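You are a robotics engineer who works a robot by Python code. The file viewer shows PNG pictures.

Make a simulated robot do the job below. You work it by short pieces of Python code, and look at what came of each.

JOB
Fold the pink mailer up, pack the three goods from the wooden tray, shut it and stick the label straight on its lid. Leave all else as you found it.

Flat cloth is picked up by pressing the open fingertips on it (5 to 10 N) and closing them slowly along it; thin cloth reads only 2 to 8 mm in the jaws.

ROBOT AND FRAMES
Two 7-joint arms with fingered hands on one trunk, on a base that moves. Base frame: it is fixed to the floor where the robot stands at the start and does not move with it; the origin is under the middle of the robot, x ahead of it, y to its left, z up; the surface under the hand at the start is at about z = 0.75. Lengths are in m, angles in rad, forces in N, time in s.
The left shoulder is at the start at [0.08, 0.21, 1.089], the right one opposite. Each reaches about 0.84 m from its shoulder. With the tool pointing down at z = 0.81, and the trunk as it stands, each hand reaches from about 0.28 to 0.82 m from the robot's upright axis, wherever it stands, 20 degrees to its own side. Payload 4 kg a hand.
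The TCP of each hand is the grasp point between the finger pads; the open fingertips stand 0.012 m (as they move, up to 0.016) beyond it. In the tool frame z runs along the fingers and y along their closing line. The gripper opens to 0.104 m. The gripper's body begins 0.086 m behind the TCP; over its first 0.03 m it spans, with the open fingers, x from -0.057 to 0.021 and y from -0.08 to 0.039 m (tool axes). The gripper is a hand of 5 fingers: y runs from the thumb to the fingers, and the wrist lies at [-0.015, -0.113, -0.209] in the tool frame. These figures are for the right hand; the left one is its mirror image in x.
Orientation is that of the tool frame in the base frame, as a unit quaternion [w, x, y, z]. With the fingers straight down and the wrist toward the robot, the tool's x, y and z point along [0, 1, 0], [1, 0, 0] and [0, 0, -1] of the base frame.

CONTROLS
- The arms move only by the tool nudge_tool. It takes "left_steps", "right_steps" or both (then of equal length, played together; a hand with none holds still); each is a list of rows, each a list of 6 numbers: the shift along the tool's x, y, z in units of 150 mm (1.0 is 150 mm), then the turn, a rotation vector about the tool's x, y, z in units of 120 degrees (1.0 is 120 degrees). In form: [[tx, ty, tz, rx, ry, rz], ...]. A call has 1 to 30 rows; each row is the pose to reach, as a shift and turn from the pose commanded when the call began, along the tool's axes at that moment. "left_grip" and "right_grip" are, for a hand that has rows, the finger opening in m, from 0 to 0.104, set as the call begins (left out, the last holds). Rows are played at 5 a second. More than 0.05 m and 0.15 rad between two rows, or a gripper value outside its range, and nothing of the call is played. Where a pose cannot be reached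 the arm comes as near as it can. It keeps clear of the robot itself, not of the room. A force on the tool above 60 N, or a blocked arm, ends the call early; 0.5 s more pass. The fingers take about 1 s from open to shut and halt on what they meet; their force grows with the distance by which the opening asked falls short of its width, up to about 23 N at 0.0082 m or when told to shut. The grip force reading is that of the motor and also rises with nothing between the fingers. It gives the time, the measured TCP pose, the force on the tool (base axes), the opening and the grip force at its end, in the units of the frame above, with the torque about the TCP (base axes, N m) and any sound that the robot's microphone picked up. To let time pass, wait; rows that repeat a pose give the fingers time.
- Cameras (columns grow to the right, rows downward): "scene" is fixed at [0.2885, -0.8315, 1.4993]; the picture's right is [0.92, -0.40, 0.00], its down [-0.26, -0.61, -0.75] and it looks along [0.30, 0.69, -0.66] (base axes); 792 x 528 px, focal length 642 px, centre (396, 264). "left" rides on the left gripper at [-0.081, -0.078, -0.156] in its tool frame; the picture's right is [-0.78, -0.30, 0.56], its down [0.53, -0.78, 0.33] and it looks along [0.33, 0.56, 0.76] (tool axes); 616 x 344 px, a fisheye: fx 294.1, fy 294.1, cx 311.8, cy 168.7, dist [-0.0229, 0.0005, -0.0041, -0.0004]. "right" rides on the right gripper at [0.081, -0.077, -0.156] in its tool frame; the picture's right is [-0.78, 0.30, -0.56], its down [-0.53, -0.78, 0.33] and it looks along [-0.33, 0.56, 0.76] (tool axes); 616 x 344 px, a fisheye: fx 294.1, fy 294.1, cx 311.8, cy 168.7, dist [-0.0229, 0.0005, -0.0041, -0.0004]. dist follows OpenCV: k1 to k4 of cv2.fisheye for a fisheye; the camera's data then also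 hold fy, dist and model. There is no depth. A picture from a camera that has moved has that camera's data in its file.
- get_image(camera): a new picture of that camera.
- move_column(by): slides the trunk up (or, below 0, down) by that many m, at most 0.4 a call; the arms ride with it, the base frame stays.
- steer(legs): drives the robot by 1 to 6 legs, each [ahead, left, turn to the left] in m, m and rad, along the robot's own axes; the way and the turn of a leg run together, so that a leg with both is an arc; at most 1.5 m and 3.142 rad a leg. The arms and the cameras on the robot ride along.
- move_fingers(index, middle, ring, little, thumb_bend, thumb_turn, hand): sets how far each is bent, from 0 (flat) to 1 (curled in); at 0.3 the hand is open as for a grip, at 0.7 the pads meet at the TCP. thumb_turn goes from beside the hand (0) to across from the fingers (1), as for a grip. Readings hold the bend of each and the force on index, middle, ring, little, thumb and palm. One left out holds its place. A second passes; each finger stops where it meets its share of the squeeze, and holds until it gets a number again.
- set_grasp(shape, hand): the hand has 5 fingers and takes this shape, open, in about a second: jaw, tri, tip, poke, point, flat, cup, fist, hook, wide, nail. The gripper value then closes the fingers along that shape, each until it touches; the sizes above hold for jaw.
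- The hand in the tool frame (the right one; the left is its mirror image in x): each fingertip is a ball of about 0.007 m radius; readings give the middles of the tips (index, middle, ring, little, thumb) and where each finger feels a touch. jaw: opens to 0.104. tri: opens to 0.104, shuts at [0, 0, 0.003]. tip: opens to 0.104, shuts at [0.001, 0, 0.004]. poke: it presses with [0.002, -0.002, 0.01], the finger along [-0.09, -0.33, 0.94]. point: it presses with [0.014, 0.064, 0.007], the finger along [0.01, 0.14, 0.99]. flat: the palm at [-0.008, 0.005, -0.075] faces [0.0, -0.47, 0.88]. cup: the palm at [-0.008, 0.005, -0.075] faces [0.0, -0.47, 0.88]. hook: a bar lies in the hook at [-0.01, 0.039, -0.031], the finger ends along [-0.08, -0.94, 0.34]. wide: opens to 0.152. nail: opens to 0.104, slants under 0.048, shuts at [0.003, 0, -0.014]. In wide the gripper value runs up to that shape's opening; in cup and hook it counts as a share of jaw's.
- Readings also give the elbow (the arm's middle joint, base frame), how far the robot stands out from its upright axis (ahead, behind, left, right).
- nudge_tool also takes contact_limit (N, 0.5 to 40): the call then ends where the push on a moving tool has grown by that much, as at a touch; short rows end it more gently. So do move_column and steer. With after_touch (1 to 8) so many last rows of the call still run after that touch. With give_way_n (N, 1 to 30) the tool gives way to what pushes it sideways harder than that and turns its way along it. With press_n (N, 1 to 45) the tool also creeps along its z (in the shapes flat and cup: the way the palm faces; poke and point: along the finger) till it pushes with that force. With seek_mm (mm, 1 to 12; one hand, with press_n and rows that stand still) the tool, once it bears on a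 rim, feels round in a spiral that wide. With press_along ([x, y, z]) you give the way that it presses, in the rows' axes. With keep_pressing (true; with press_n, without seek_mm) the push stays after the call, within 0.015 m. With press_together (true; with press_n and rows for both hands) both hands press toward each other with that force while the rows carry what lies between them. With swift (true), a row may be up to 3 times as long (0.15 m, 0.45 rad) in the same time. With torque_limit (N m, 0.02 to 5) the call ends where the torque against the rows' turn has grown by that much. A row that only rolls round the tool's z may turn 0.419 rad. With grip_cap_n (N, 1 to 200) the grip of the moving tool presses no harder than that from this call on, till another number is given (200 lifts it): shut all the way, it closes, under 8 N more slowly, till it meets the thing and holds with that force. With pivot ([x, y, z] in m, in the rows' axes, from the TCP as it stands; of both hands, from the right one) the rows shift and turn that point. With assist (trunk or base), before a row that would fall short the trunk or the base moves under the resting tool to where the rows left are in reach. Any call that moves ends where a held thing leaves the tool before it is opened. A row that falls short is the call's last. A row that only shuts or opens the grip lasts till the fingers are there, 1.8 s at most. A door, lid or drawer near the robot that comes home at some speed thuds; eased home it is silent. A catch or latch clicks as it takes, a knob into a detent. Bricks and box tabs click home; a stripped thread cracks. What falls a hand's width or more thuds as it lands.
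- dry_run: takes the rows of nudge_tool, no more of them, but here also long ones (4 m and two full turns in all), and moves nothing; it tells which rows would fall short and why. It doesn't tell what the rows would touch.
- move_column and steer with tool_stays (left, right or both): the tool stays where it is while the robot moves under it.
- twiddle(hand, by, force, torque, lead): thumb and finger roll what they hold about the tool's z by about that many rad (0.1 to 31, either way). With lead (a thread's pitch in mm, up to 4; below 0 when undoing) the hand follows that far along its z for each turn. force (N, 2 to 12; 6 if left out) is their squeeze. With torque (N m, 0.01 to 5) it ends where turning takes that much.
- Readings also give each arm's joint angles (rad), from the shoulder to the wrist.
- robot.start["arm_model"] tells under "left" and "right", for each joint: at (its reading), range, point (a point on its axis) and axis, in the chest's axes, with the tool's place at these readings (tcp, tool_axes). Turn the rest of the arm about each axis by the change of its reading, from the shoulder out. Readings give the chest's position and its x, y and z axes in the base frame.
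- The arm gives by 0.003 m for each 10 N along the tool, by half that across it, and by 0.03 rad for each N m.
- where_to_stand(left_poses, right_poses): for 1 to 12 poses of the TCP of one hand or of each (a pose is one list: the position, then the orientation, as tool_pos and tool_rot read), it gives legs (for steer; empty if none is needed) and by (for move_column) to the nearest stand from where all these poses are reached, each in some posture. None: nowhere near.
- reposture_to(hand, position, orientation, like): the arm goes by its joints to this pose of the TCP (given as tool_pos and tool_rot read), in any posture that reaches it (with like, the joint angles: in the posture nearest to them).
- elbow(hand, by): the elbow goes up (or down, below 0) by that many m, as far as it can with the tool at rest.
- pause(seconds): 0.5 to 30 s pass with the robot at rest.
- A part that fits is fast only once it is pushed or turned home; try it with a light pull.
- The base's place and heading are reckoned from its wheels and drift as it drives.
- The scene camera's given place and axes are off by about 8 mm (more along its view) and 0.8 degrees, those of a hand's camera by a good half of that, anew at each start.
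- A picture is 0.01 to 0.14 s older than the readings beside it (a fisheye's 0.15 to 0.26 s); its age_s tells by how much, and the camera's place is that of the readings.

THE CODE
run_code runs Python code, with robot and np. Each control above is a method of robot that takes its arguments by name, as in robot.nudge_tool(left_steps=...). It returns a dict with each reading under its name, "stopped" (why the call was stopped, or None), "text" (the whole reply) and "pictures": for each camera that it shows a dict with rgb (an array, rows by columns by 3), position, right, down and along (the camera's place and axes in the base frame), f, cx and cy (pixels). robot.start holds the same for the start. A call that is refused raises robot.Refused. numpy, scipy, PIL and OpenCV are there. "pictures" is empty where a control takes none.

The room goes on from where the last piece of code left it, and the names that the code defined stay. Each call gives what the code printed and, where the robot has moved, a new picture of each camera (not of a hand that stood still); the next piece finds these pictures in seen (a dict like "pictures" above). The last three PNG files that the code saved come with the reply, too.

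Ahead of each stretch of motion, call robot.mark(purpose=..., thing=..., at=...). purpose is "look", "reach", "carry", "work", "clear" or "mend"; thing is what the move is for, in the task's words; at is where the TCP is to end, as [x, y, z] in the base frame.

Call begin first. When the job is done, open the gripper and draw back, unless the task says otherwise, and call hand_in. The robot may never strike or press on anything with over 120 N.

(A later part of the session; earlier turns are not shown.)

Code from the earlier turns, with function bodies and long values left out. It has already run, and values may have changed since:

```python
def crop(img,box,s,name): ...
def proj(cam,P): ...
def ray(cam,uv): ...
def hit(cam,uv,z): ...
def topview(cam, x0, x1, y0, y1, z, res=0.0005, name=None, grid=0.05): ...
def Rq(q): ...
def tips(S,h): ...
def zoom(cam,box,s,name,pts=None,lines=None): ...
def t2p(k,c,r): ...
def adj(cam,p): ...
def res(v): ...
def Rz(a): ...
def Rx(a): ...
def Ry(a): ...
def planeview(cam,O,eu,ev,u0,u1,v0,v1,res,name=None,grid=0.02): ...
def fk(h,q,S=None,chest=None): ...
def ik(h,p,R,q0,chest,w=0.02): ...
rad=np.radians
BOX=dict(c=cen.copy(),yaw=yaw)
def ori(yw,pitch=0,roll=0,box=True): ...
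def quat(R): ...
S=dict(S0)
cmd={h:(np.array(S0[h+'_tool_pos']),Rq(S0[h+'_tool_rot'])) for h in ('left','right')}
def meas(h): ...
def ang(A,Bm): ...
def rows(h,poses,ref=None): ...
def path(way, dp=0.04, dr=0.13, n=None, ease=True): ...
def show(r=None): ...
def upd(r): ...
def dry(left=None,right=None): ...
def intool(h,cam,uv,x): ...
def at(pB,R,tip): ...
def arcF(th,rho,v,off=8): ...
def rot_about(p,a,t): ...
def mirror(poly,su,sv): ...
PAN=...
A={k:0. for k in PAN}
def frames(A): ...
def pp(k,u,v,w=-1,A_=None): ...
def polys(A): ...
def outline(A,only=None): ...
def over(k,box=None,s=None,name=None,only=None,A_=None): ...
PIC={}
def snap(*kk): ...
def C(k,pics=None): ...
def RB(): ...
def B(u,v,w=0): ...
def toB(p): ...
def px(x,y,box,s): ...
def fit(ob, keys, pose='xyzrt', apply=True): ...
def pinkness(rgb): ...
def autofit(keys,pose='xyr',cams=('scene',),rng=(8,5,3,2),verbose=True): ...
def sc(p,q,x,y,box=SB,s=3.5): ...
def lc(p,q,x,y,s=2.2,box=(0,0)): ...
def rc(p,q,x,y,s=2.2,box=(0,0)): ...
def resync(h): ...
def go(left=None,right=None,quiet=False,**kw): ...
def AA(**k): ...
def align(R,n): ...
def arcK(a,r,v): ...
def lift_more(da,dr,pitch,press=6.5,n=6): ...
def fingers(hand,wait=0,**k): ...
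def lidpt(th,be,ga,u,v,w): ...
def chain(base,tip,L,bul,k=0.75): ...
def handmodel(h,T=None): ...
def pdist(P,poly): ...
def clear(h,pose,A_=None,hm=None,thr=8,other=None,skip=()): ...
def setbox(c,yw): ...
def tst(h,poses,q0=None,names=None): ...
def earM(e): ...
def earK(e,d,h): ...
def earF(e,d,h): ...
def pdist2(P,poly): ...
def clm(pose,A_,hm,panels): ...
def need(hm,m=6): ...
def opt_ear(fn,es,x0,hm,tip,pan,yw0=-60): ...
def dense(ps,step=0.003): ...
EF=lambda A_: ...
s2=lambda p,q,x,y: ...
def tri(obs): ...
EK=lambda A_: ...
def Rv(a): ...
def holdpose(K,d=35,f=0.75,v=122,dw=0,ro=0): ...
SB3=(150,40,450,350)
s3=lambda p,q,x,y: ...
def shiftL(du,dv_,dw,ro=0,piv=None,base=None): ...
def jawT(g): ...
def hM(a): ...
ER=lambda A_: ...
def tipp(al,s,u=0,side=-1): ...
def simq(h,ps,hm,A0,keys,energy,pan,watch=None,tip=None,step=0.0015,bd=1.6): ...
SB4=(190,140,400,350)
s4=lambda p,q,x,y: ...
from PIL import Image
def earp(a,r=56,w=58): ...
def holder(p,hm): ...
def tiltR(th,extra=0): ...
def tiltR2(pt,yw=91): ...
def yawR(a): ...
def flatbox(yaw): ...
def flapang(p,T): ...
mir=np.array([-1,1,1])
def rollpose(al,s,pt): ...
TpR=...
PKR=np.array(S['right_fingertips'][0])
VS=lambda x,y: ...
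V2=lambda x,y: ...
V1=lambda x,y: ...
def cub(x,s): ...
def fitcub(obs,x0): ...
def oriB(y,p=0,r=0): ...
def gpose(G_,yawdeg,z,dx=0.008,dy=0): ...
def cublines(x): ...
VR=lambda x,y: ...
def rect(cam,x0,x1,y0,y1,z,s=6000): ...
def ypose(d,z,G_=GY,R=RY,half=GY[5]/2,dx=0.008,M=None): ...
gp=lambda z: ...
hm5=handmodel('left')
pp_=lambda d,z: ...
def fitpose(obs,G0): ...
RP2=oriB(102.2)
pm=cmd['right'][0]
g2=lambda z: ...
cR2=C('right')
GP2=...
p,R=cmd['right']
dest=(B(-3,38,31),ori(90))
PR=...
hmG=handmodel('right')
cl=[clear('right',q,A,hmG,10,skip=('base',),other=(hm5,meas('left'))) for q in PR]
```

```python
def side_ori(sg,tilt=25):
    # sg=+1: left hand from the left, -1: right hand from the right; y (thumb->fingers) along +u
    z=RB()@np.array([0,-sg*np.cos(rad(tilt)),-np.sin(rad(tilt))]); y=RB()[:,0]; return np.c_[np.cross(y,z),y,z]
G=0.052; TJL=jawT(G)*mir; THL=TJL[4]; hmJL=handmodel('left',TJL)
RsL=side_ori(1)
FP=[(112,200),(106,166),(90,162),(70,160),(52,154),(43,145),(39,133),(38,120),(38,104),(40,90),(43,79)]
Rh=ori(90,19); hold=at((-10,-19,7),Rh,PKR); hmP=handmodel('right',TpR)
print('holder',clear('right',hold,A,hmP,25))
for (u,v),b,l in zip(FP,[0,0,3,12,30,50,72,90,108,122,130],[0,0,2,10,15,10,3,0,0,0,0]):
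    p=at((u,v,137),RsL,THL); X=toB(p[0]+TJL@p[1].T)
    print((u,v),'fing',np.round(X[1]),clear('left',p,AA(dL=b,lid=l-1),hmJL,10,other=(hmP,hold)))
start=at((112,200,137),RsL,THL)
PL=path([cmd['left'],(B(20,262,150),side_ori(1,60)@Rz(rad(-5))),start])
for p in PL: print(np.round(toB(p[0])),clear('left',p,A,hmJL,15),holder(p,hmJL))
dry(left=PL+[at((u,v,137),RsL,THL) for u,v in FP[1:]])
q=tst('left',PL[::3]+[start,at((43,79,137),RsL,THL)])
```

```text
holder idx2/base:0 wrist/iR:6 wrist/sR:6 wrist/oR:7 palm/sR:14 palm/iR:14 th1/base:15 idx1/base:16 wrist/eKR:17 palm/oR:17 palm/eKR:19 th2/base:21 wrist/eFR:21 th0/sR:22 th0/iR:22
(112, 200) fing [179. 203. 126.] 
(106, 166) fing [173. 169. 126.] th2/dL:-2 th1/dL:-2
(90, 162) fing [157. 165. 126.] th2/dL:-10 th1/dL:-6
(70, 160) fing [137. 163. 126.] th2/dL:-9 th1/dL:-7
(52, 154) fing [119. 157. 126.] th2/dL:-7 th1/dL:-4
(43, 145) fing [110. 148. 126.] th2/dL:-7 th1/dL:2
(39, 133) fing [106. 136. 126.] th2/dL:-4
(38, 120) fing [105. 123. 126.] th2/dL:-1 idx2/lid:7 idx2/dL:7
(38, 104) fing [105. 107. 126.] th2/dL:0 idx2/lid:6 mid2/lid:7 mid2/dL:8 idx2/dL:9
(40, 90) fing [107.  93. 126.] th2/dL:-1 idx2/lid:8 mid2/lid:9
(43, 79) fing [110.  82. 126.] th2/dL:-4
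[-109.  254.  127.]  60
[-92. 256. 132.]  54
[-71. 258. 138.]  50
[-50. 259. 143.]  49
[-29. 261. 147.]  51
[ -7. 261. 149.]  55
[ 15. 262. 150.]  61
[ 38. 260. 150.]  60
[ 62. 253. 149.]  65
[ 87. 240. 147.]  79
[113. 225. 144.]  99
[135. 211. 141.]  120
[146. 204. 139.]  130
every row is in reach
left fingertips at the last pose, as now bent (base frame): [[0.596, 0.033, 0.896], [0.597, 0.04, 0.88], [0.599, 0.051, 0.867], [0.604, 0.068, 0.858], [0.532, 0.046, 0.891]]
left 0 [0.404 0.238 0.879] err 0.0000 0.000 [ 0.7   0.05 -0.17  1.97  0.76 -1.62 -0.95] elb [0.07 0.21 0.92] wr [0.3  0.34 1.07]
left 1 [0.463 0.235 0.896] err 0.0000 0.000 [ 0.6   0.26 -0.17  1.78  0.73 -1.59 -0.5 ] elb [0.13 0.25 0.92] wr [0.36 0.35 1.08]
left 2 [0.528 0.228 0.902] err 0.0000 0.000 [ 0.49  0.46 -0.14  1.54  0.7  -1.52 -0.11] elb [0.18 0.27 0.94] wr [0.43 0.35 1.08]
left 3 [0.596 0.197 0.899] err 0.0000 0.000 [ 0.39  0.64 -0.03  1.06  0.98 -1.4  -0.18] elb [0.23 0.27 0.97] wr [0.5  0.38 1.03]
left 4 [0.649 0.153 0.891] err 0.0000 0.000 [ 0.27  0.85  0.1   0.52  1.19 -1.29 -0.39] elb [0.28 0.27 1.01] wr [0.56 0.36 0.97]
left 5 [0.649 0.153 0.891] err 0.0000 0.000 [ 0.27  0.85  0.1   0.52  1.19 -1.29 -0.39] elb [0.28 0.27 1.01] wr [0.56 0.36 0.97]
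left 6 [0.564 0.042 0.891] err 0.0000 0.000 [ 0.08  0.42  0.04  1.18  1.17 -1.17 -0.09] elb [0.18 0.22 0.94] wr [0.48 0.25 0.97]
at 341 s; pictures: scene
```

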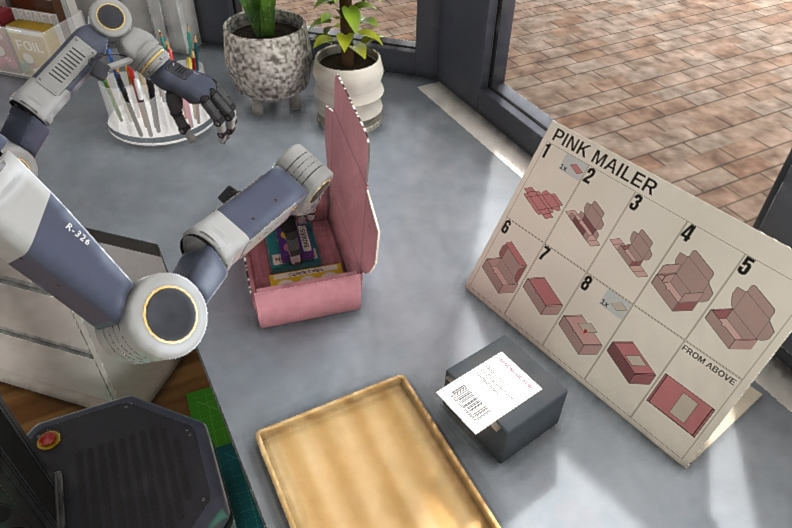

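```python
snap('scene','left','right')
import inspect
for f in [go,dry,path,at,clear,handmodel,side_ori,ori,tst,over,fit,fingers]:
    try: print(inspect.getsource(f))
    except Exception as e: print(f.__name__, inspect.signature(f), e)
show(S)
over('scene',SB3,3.5,'s3')
```

```text
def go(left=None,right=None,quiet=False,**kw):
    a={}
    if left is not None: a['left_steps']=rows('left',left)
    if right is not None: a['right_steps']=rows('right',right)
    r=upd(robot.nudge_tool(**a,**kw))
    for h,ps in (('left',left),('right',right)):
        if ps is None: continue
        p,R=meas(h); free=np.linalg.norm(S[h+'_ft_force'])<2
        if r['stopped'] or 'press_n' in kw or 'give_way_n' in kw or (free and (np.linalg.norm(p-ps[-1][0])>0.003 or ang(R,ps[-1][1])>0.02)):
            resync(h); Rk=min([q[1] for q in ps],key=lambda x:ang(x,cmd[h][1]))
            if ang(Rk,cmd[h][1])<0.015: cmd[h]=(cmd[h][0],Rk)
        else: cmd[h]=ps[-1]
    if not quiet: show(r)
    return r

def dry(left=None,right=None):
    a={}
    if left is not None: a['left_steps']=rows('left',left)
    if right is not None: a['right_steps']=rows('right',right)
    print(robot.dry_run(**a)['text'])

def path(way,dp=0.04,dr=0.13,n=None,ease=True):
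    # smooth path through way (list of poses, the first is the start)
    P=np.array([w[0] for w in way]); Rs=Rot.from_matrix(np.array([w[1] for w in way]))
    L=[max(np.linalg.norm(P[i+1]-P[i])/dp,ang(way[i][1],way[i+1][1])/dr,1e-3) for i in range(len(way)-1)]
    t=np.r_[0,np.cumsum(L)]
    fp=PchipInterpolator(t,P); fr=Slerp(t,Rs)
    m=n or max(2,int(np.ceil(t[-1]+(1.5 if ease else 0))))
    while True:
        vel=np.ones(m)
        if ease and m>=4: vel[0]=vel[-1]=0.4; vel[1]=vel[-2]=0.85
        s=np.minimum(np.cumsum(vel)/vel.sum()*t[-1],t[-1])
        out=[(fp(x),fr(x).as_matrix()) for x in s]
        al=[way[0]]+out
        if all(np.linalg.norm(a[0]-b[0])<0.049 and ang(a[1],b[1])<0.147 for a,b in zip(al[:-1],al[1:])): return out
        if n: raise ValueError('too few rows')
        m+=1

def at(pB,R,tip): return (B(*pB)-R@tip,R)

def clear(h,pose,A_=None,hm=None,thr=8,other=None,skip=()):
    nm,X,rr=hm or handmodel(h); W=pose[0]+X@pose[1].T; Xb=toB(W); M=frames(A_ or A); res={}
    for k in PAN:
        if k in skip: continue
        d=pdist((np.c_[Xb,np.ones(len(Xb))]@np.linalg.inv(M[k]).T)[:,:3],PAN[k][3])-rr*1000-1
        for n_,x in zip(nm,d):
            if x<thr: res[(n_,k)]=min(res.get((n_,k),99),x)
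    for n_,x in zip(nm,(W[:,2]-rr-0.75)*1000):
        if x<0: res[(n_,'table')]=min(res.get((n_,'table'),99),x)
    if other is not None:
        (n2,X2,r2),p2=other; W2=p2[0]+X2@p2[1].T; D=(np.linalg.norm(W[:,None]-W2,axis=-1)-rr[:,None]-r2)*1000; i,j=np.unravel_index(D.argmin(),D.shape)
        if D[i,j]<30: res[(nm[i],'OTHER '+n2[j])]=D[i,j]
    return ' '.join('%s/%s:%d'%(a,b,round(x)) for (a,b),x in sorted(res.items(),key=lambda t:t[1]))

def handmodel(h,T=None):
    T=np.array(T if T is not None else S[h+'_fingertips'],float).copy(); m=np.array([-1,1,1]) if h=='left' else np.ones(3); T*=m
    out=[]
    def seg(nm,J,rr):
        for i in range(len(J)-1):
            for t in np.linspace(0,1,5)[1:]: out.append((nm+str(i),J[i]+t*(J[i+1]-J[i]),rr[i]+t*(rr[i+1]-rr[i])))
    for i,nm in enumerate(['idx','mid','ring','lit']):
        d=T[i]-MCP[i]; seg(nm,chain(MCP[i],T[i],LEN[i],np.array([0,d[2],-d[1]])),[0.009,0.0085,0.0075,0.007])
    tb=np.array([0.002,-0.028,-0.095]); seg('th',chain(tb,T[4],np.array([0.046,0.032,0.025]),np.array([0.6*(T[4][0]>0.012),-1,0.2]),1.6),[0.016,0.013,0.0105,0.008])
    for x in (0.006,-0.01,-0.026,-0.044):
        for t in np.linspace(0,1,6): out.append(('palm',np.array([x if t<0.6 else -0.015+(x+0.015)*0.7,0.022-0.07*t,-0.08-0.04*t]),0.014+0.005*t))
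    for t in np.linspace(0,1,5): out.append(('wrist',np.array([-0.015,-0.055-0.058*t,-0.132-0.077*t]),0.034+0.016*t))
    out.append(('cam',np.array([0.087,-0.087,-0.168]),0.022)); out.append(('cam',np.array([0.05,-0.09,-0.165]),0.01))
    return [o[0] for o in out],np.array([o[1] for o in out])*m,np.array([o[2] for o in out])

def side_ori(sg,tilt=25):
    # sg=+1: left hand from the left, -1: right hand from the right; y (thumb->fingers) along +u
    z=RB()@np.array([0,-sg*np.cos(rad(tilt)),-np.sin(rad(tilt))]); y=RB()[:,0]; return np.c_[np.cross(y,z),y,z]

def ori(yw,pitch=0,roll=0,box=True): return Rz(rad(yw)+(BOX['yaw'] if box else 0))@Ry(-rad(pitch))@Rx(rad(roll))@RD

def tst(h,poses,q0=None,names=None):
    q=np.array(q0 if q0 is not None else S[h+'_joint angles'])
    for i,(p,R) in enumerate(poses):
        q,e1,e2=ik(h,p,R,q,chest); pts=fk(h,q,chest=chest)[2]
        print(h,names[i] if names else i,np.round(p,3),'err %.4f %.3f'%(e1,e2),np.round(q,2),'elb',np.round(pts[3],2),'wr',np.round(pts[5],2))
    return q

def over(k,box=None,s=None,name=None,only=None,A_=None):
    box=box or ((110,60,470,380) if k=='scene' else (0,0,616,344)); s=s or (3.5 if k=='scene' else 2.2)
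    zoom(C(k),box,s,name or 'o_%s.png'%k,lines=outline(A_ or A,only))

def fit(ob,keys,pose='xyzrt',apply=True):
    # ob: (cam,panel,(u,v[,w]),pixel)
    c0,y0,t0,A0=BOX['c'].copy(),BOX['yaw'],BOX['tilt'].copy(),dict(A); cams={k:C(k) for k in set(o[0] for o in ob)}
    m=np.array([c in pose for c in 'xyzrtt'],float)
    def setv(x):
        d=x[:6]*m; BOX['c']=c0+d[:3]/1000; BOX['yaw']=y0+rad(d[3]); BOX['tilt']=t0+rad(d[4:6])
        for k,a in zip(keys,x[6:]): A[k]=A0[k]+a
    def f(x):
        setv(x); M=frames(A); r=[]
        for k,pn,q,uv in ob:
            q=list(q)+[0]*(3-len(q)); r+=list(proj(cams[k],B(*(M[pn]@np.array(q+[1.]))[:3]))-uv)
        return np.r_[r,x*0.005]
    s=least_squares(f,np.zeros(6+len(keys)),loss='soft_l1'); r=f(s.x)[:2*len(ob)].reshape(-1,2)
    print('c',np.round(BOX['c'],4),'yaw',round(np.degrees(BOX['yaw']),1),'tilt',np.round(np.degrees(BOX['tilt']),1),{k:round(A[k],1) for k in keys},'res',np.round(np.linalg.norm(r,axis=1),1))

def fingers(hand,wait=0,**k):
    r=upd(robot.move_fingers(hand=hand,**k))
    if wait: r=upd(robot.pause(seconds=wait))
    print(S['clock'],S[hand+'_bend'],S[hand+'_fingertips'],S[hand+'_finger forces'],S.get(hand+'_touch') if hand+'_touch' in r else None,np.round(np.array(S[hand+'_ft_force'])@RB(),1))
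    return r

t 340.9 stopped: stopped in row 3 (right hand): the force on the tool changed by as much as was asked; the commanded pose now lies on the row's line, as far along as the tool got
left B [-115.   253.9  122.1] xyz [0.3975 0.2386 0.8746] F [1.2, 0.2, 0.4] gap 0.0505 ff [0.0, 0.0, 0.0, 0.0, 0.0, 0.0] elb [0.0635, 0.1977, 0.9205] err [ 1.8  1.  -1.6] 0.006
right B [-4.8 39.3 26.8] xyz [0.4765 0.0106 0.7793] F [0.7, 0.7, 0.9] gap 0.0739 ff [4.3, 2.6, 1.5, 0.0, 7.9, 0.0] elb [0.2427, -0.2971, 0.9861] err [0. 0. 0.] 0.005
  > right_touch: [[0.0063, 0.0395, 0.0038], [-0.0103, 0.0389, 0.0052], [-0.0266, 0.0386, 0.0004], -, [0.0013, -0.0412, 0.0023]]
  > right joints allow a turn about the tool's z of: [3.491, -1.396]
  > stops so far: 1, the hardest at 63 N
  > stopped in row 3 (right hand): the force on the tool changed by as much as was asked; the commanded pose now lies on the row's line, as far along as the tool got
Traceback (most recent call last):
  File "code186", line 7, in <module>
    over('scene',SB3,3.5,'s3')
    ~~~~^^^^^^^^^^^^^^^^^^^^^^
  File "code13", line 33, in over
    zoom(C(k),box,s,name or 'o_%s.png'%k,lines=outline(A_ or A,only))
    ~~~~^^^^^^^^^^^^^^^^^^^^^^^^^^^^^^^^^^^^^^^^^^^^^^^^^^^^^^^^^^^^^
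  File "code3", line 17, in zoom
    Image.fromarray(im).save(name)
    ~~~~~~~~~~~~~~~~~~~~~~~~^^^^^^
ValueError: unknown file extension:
at 341 s; pictures: none, as the robot has not moved
```

```python
over('scene',SB3,3.5,'s3.png')
Image.fromarray(PIC['scene']['rgb']).resize((1584,1056)).save('full.png')
Image.fromarray(PIC['left']['rgb']).resize((1232,688)).save('l.png')
print(SB3,SB4,A,BOX)
print(PAN)
print(FP,THL,RsL,PKR)
```

```text
(150, 40, 450, 350) (190, 140, 400, 350) {'base': 0.0, 'F': np.float64(84.10859909963666), 'K': np.float64(85.67869707676891), 'lid': -1, 'tuck': 0.0, 'eFL': 90, 'eKL': 90, 'oL': 90, 'sL': 90, 'iL': 90, 'dL': 0.0, 'eFR': 90, 'eKR': 90, 'oR': 90, 'sR': 90, 'iR': 90, 'dR': 0} {'c': array([ 0.47571655, -0.0289538 ,  0.7525    ]), 'yaw': np.float64(-0.14090962554998848), 'tilt': array([0., 0.])}
{'base': (None, None, None, [(-79, -123), (79, -123), (79, 123), (-79, 123)]), 'F': ('base', (-79, 0, -1), (0, 1, 0), [(-79, -121), (-155, -121), (-155, 121), (-79, 121)]), 'K': ('base', (79, 0, -1), (0, -1, 0), [(79, -121), (154.5, -121), (154.5, 121), (79, 121)]), 'lid': ('K', (154.5, 0, -1), (0, -1, 0), [(154.5, -112), (307.5, -112), (307.5, 112), (154.5, 112)]), 'tuck': ('lid', (307.5, 0, -1), (0, -1, 0), [(307.5, -108.5), (360, -108.5), (373, -102), (378, -90), (378, 90), (373, 102), (360, 108.5), (307.5, 108.5)]), 'eFL': ('F', (0, 121, -1), (1, 0, 0), [(-82.5, 121), (-82.5, 191), (-86, 195), (-136, 195), (-149, 171), (-152, 121)]), 'eKL': ('K', (0, 121, -1), (1, 0, 0), [(82.5, 121), (82.5, 191), (86, 195), (136, 195), (149, 171), (152, 121)]), 'oL': ('base', (0, 123, -1), (1, 0, 0), [(-80.5, 123), (80.5, 123), (80.5, 199), (-80.5, 199)]), 'sL': ('oL', (0, 199, -1), (1, 0, 0), [(-76, 199), (76, 199), (76, 205.5), (-76, 205.5)]), 'iL': ('sL',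 (0, 205.5, -1), (1, 0, 0), [(-76, 205.5), (76, 205.5), (73, 278), (-73, 278)]), 'dL': ('lid', (0, 112, -1), (1, 0, 0), [(156.5, 112), (158, 124), (166, 139), (180, 154), (199, 168), (221, 179), (279, 179), (302, 112)]), 'eFR': ('F', (0, -121, -1), (-1, 0, 0), [(-82.5, -121), (-82.5, -191), (-86, -195), (-136, -195), (-149, -171), (-152, -121)]), 'eKR': ('K', (0, -121, -1), (-1, 0, 0), [(82.5, -121), (82.5, -191), (86, -195), (136, -195), (149, -171), (152, -121)]), 'oR': ('base', (0, -123, -1), (-1, 0, 0), [(-80.5, -123), (80.5, -123), (80.5, -199), (-80.5, -199)]), 'sR': ('oR', (0, -199, -1), (-1, 0, 0), [(-76, -199), (76, -199), (76, -205.5), (-76, -205.5)]), 'iR': ('sR', (0, -205.5, -1), (-1, 0, 0), [(-76, -205.5), (76, -205.5), (73, -278), (-73, -278)]), 'dR': ('lid', (0, -112, -1), (-1, 0, 0), [(156.5, -112), (158, -124), (166, -139), (180, -154), (199, -168), (221, -179), (279, -179), (302, -112)])}
[(112, 200), (106, 166), (90, 162), (70, 160), (52, 154), (43, 145), (39, 133), (38, 120), (38, 104), (40, 90), (43, 79)] [-0.     -0.034   0.0045] [[ 0.05935411  0.99008865 -0.12728529]
 [ 0.41842955 -0.14044378 -0.89732506]
 [-0.90630779  0.         -0.42261826]] [0.0021 0.0008 0.003 ]
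at 341 s; pictures: s3.png, full.png, l.png
```

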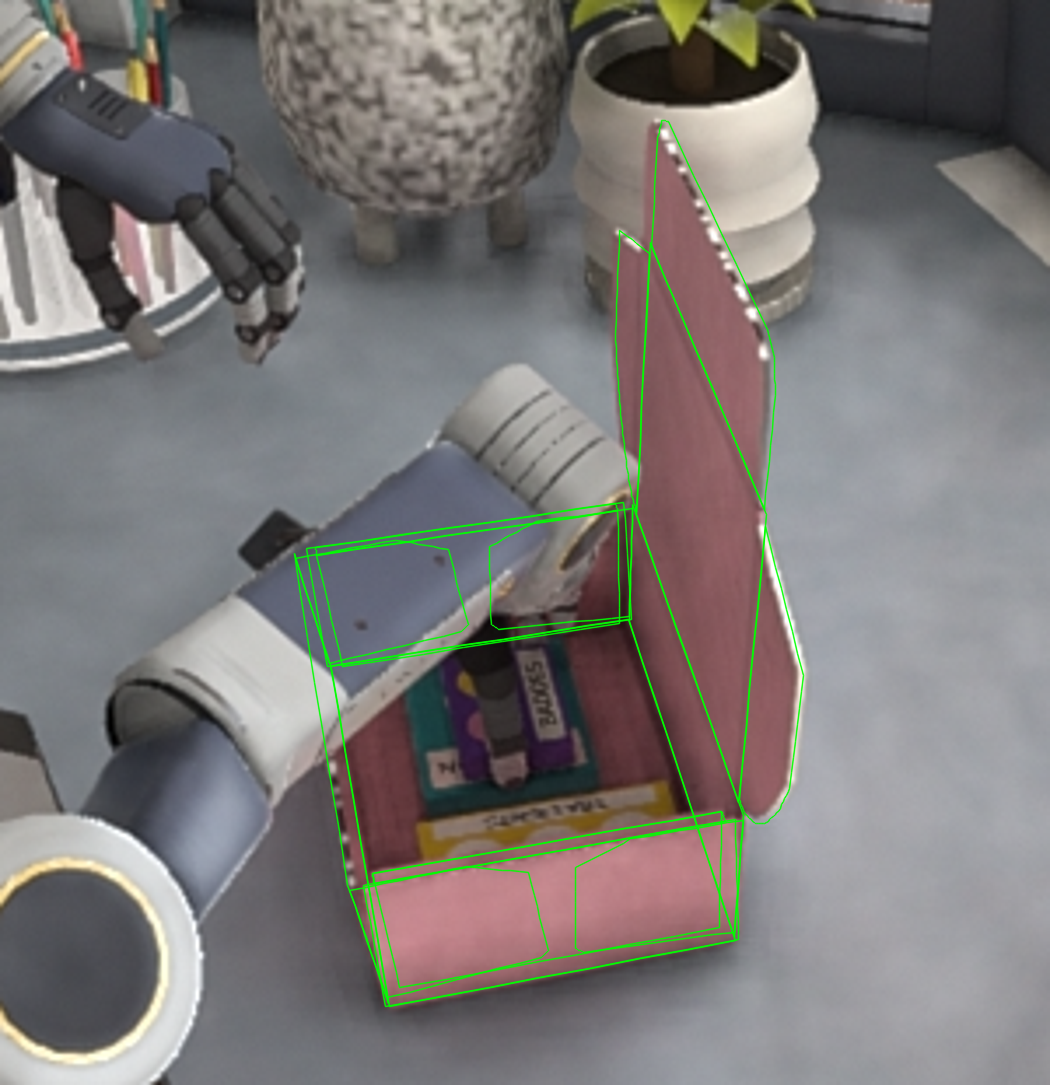

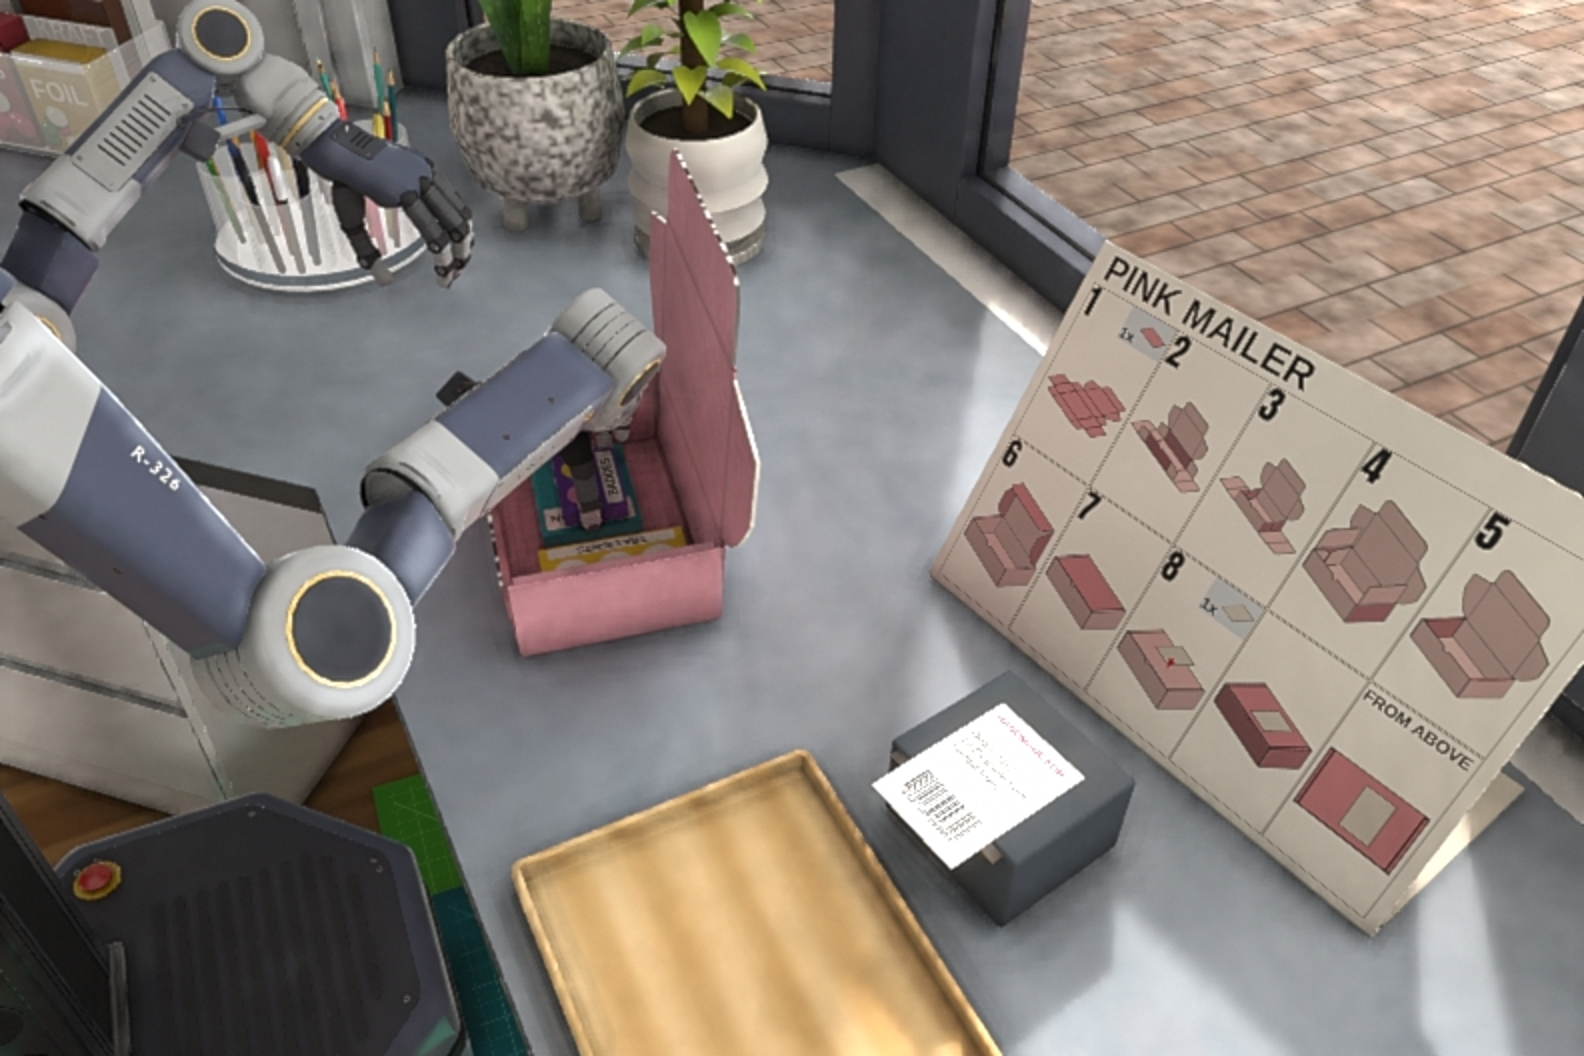

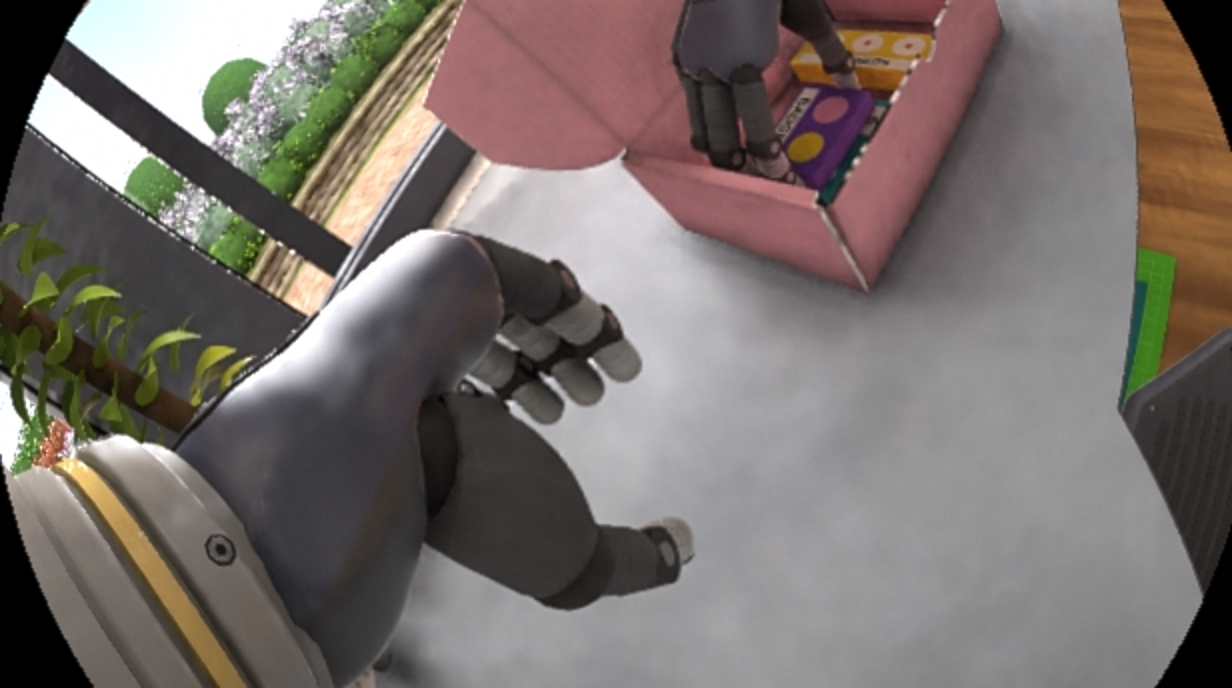

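```python
hmP=handmodel('right',TpR)
print(TpR)
G=0.052
TJ=jawT(G)*mir; hmJ=handmodel('left',TJ); print(TJ,THL)
for pit in (10,13,16,19):
    ph=at((-10,-19,7),ori(90,pit),PKR)
    print(pit,'holder:',clear('right',ph,hm=hmP,thr=15))
    for (u,v) in FP:
        pl=at((u,v,137),RsL,THL)
        s=clear('left',pl,hm=hmJ,thr=6,other=(hmP,ph),skip=('dL',))
        if s: print('   ',u,v,s)
```

```text
[[ 0.0029  0.0015  0.003 ]
 [-0.0098 -0.0038 -0.0472]
 [-0.0246 -0.0071 -0.0553]
 [-0.0369 -0.0081 -0.0616]
 [ 0.0058 -0.0035 -0.04  ]]
[[-0.006   0.033   0.0055]
 [ 0.011   0.033   0.006 ]
 [ 0.0275  0.034   0.002 ]
 [ 0.0425  0.0335 -0.0135]
 [-0.     -0.034   0.0045]] [-0.     -0.034   0.0045]
10 holder: idx2/base:0
    38 104 idx2/lid:6
13 holder: idx2/base:0
    38 104 idx2/lid:6
16 holder: idx2/base:0 wrist/sR:12 wrist/iR:12 wrist/oR:13
    38 104 idx2/lid:6
19 holder: idx2/base:0 wrist/iR:6 wrist/sR:6 wrist/oR:7 palm/sR:14 palm/iR:14
    38 104 idx2/lid:6
at 341 s; pictures: none, as the robot has not moved
```

```python
p0,R0=cmd['right']
up=at((-10,-19,85),ori(90,13),PKR)
robot.mark(purpose='clear',thing='badges',at=[float(x) for x in up[0]])
PR=[(p0-np.array([0,0,0.0005*i]),R0) for i in (1,2,2,2)]
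PR+=path([PR[-1],(p0+np.array([0,0,0.025]),R0),up],dp=0.025)
go(right=PR,right_grip=0.091,grip_cap_n=200)
r=upd(robot.set_grasp(shape='poke',hand='right')); show(r)
print(S['right_fingertips'])
snap('scene','left','right'); over('scene',SB3,3.5,'s3.png')
```

```text
t 344.1 stopped: None
left B [-114.9  253.7  122.2] xyz [0.3976 0.2384 0.8747] F [0.4, -0.3, 0.0] gap 0.0505 ff [0.1, 0.0, 0.0, 0.1, 0.0, 0.0] elb [0.0635, 0.1977, 0.9205] err [ 1.9  0.8 -1.5] 0.006
right B [ -6.8 -20.1  84.3] xyz [ 0.4662 -0.0479  0.8368] F [-0.4, 0.1, 0.7] gap 0.0886 ff [0.0, 0.0, 0.0, 0.0, 0.0, 0.0] elb [0.1887, -0.3285, 0.9688] err [0. 0. 0.] 0.003
  > right joints allow a turn about the tool's z of: [2.793, -2.269]
  > stops so far: 1, the hardest at 63 N
t 345.8 stopped: None
left B [-115.   253.6  122.2] xyz [0.3975 0.2383 0.8747] F [0.6, -0.7, 0.4] gap 0.0505 ff [0.1, 0.0, 0.0, 0.1, 0.1, 0.0] elb [0.0626, 0.1959, 0.92] err [ 1.8  0.7 -1.5] 0.006
right B [ -6.8 -20.   84.2] xyz [ 0.4662 -0.0478  0.8367] F [-0.4, 0.6, 0.9] gap 0.0 ff [0.1, 0.0, 0.1, 0.0, 0.0, 0.1] elb [0.1877, -0.3288, 0.9666] err [ 0.   0.1 -0.1] 0.003
  > stops so far: 1, the hardest at 63 N
[[0.0009, 0.0074, 0.0057], [-0.0089, -0.0028, -0.0448], [-0.025, -0.008, -0.0511], [-0.0366, -0.0074, -0.0583], [0.0108, 0.001, -0.0379]]
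at 346 s; pictures: scene, right, s3.png
```

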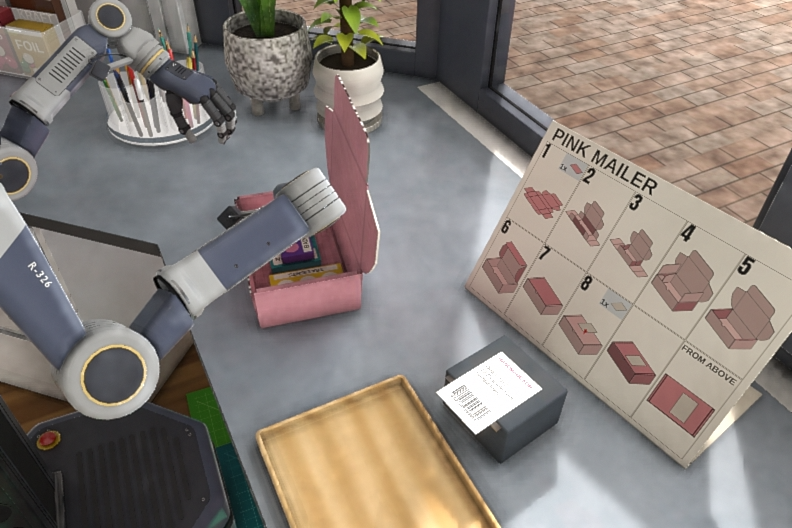

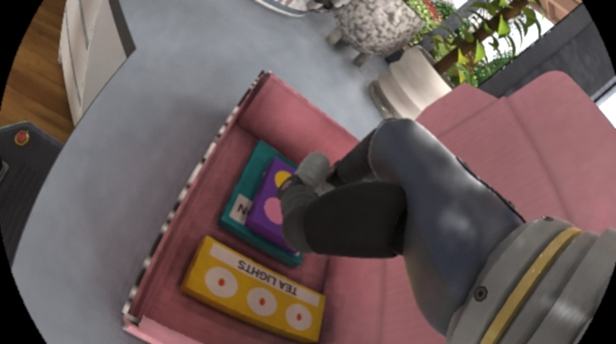

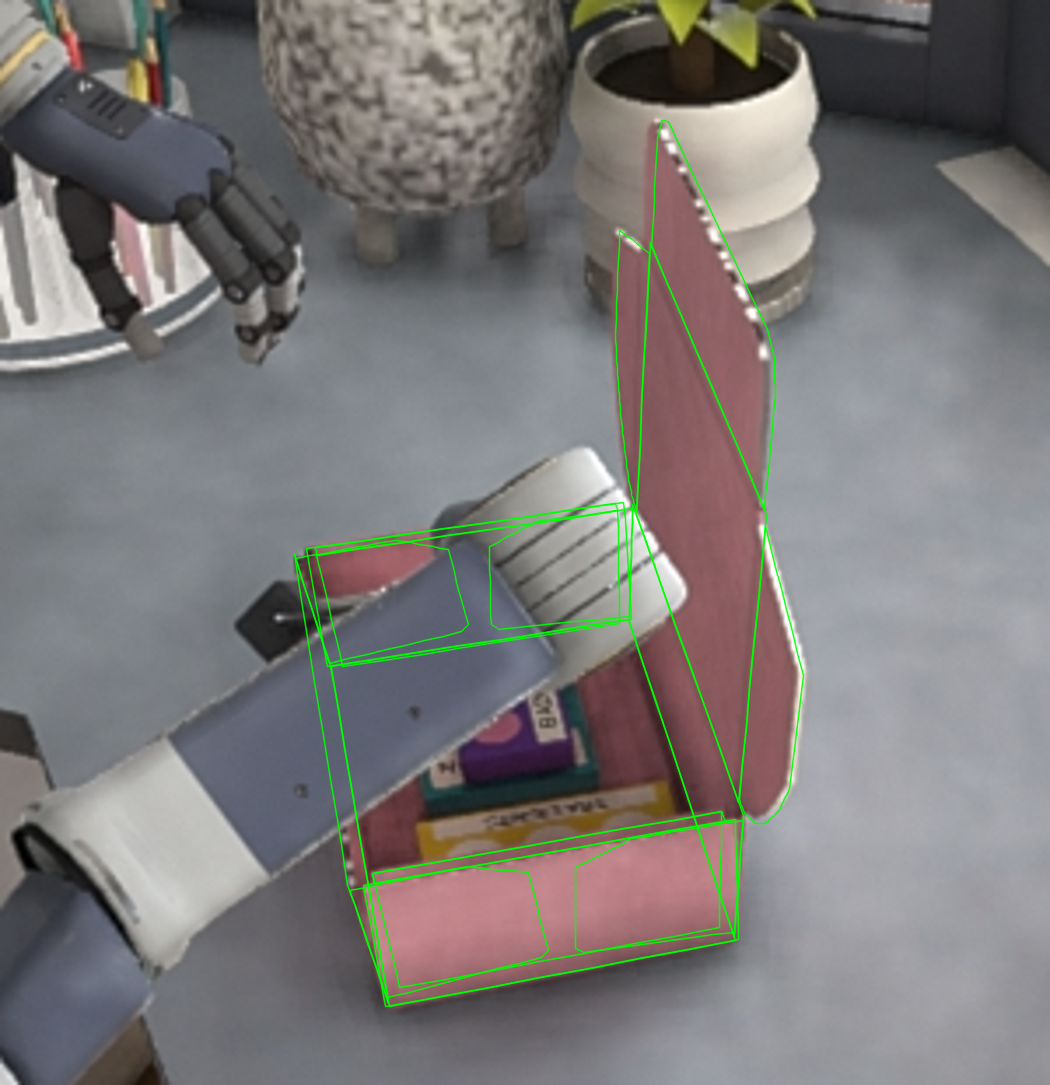

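```python
start=at((117,200,137),RsL,THL)
PL=path([cmd['left'],(B(20,262,150),side_ori(1,60)@Rz(rad(-5))),start])
print(len(PL))
for q in PL: 
    s=clear('left',q,hm=hmJ,thr=10); print(s,holder(q,hmJ))
dn=at((-10,-19,11),ori(90,13),PKR)
PR=path([cmd['right'],dn],n=len(PL))
dry(PL,PR)
```

```text
13
 60
 55
 50
 49
 50
 55
 61
 60
 66
 81
 102
 123
 134
every row is in reach
left fingertips at the last pose, as now bent (base frame): [[0.686, 0.143, 0.896], [0.687, 0.15, 0.881], [0.689, 0.161, 0.867], [0.694, 0.178, 0.859], [0.622, 0.155, 0.891]]
right fingertips at the last pose, as now bent (base frame): [[0.465, -0.041, 0.764], [0.472, -0.064, 0.81], [0.487, -0.07, 0.815], [0.499, -0.074, 0.822], [0.454, -0.055, 0.804]]
at 346 s; pictures: scene
```

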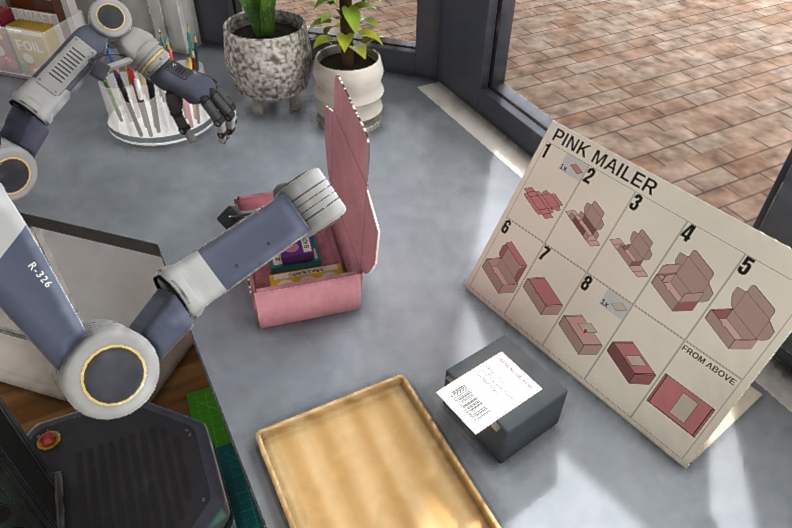

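```python
robot.mark(purpose='reach',thing='left flap of the mailer lid',at=[float(x) for x in start[0]])
go(left=PL,right=PR,left_grip=G)
def pin(h,n=30,rows_=4):
    p,R=cmd[h]
    return go(**{h:[(p,R)]*rows_},press_n=n,keep_pressing=True,press_along=[float(x) for x in R.T@np.array([0,0,-1.])])
robot.mark(purpose='work',thing='hold the mailer down',at=[float(x) for x in at((-10,-19,7),ori(90,13),PKR)[0]])
pin('right',30,5)
print(S['right_fingertips'],S['left_fingertips'])
snap('scene','left','right'); over('scene',SB3,3.5,'s3.png'); over('left',only=['lid','dL','tuck','K','oL'])
```

```text
t 348.9 stopped: None
left B [151.4 204.9 139.6] xyz [0.6544 0.1527 0.8921] F [0.1, -0.3, -0.3] gap 0.0517 ff [0.0, 0.1, 0.0, 0.1, 0.0, 0.0] elb [0.2818, 0.2712, 1.0083] err [0.5 0.8 0.7] 0.003
right B [ -7.1 -20.1  14.6] xyz [ 0.4659 -0.0479  0.7671] F [-0.7, -0.8, -0.5] gap 0.0 ff [0.0, 0.1, 0.1, 0.0, 0.0, 0.0] elb [0.1728, -0.3097, 0.9549] err [0.9 0.2 0.9] 0.003
  > left joints allow a turn about the tool's z of: [0.175, -1.571]
  > right joints allow a turn about the tool's z of: [4.014, -2.094]
  > stops so far: 1, the hardest at 63 N
t 350.4 stopped: None
left B [149.9 206.5 139.4] xyz [0.6531 0.1545 0.8919] F [0.5, 0.0, 0.4] gap 0.0517 ff [0.1, 0.1, 0.1, 0.1, 0.0, 0.0] elb [0.2838, 0.2722, 1.0071] err [-0.8  2.6  0.5] 0.008
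right B [ -6.8 -19.4   9.4] xyz [ 0.4663 -0.0472  0.7619] F [-2.7, -1.0, 31.7] gap 0.0 ff [31.7, 0.0, 0.1, 0.0, 0.0, 0.0] elb [0.1776, -0.3091, 0.9542] err [-0.5 -1.3  9.3] 0.016
  > left_mean force: [0.1, -0.07, -0.11]
  > right_mean force: [-1.18, -0.24, 20.32]
  > right_still pressing with: 30
  > right_touch: [[0.0051, 0.0013, 0.0094], -, -, -, -]
  > right joints allow a turn about the tool's z of: [4.014, -2.094]
  > stops so far: 1, the hardest at 63 N
[[0.003, -0.0003, 0.0019], [-0.0093, -0.005, -0.0477], [-0.025, -0.0071, -0.0548], [-0.0367, -0.008, -0.0619], [0.0055, -0.0028, -0.0411]] [[-0.0064, 0.0329, 0.0037], [0.0117, 0.0332, 0.0036], [0.0276, 0.0333, 0.0], [0.0431, 0.0366, -0.0114], [0.0002, -0.0336, 0.003]]
at 350 s; pictures: scene, right, left, s3.png, o_left.png
```

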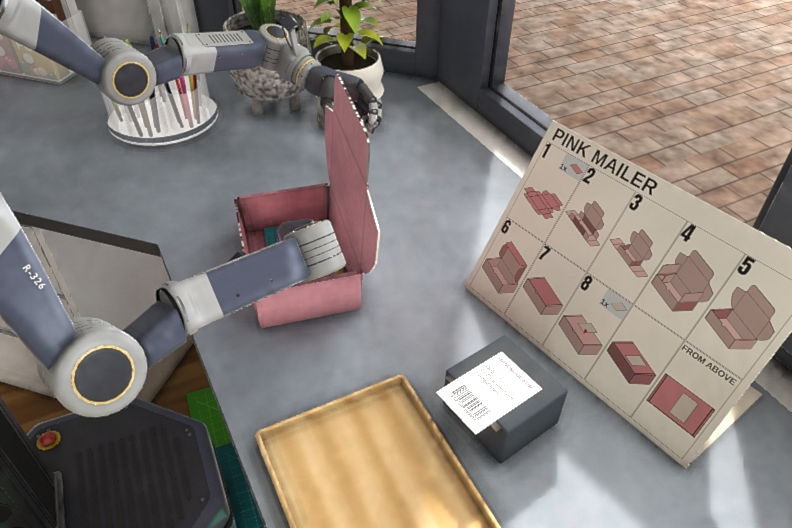

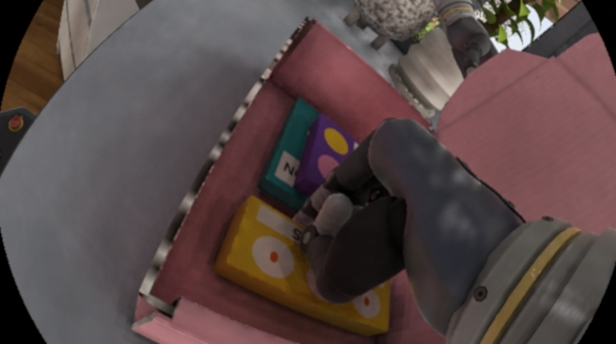

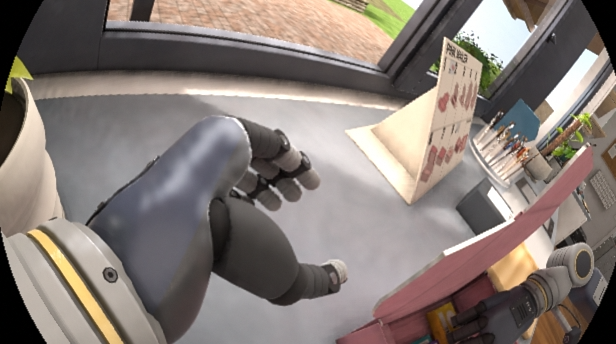

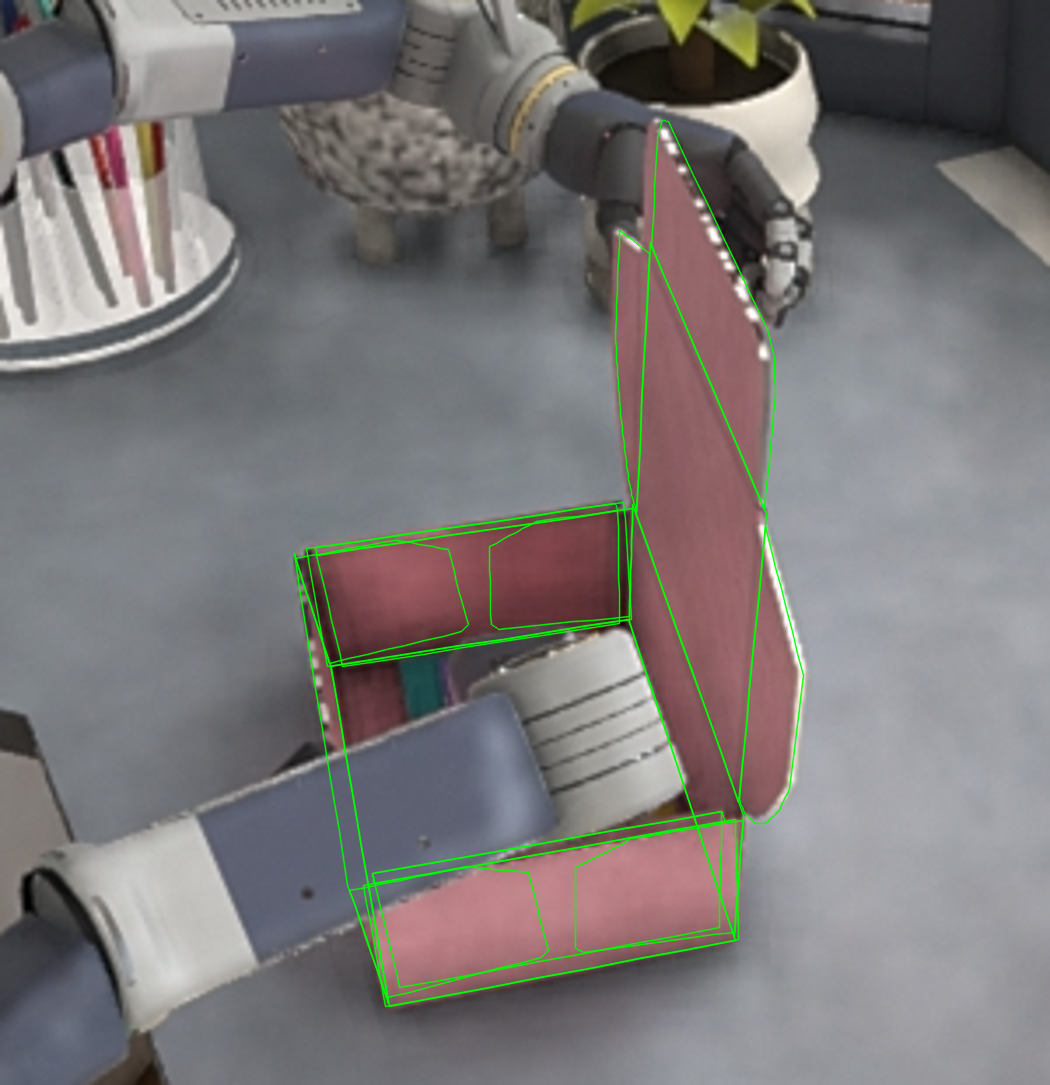

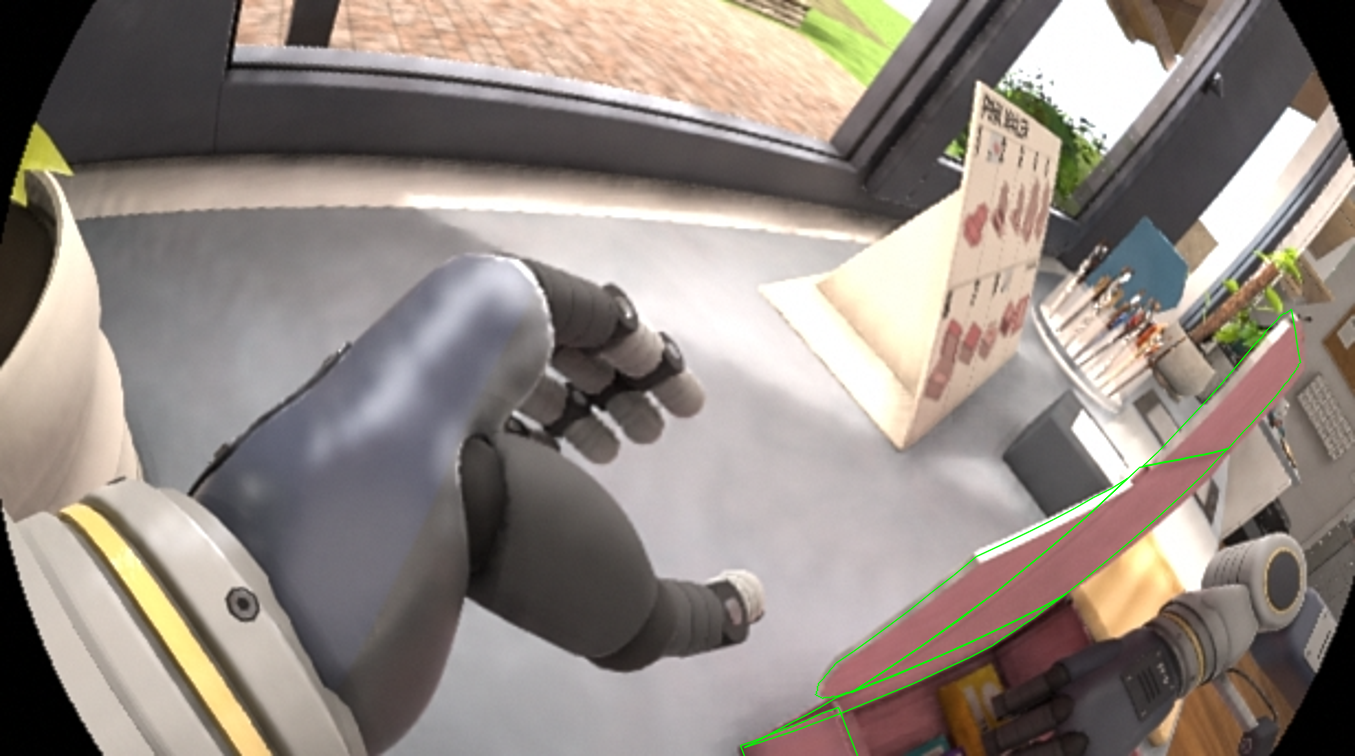

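```python
W=[cmd['left']]+[at((u,v,137),RsL,THL) for (u,v) in [(113,172),(104,165),(90,162),(70,160),(52,154),(43,145)]]
PL=path(W,dp=0.012)
robot.mark(purpose='work',thing='left flap of the mailer lid',at=[float(x) for x in PL[-1][0]])
go(left=PL)
print(tips(S,'left'))
snap('scene','left','right'); over('scene',SB3,3.5,'s3.png',A_=AA(dL=65)); over('left',only=['lid','dL','tuck','K','oL'],A_=AA(dL=65))
```

```text
t 352.9 stopped: None
left B [ 76.4 153.5 140.3] xyz [0.5729 0.1123 0.8928] F [3.2, 2.1, -1.1] gap 0.0518 ff [0.1, 0.0, 0.0, 0.0, 3.2, 0.0] elb [0.1968, 0.2396, 0.9452] err [0.  4.5 1.4] 0.009
right B [ -7.6 -17.3   9.7] xyz [ 0.4658 -0.045   0.7622] F [1.3, 7.3, 28.1] gap 0.0 ff [28.1, 0.0, 0.1, 0.1, 0.0, 0.0] elb [0.1753, -0.3131, 0.9522] err [-1.   0.9  9.6] 0.015
  > left_touch: [-, -, -, -, [-0.0021, -0.037, 0.0127]]
  > right_still pressing with: 30
  > right_touch: [[0.0063, -0.0016, 0.0091], -, -, -, -]
  > left joints allow a turn about the tool's z of: [0.873, -2.269]
  > stops so far: 1, the hardest at 63 N
[[0.60464001 0.10183175 0.89727747]
 [0.60611541 0.10947258 0.88093272]
 [0.60766956 0.11935936 0.86806352]
 [0.61330124 0.13564554 0.85889048]
 [0.53989257 0.11508531 0.89008493]]
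at 353 s; pictures: scene, left, s3.png, o_left.png
```

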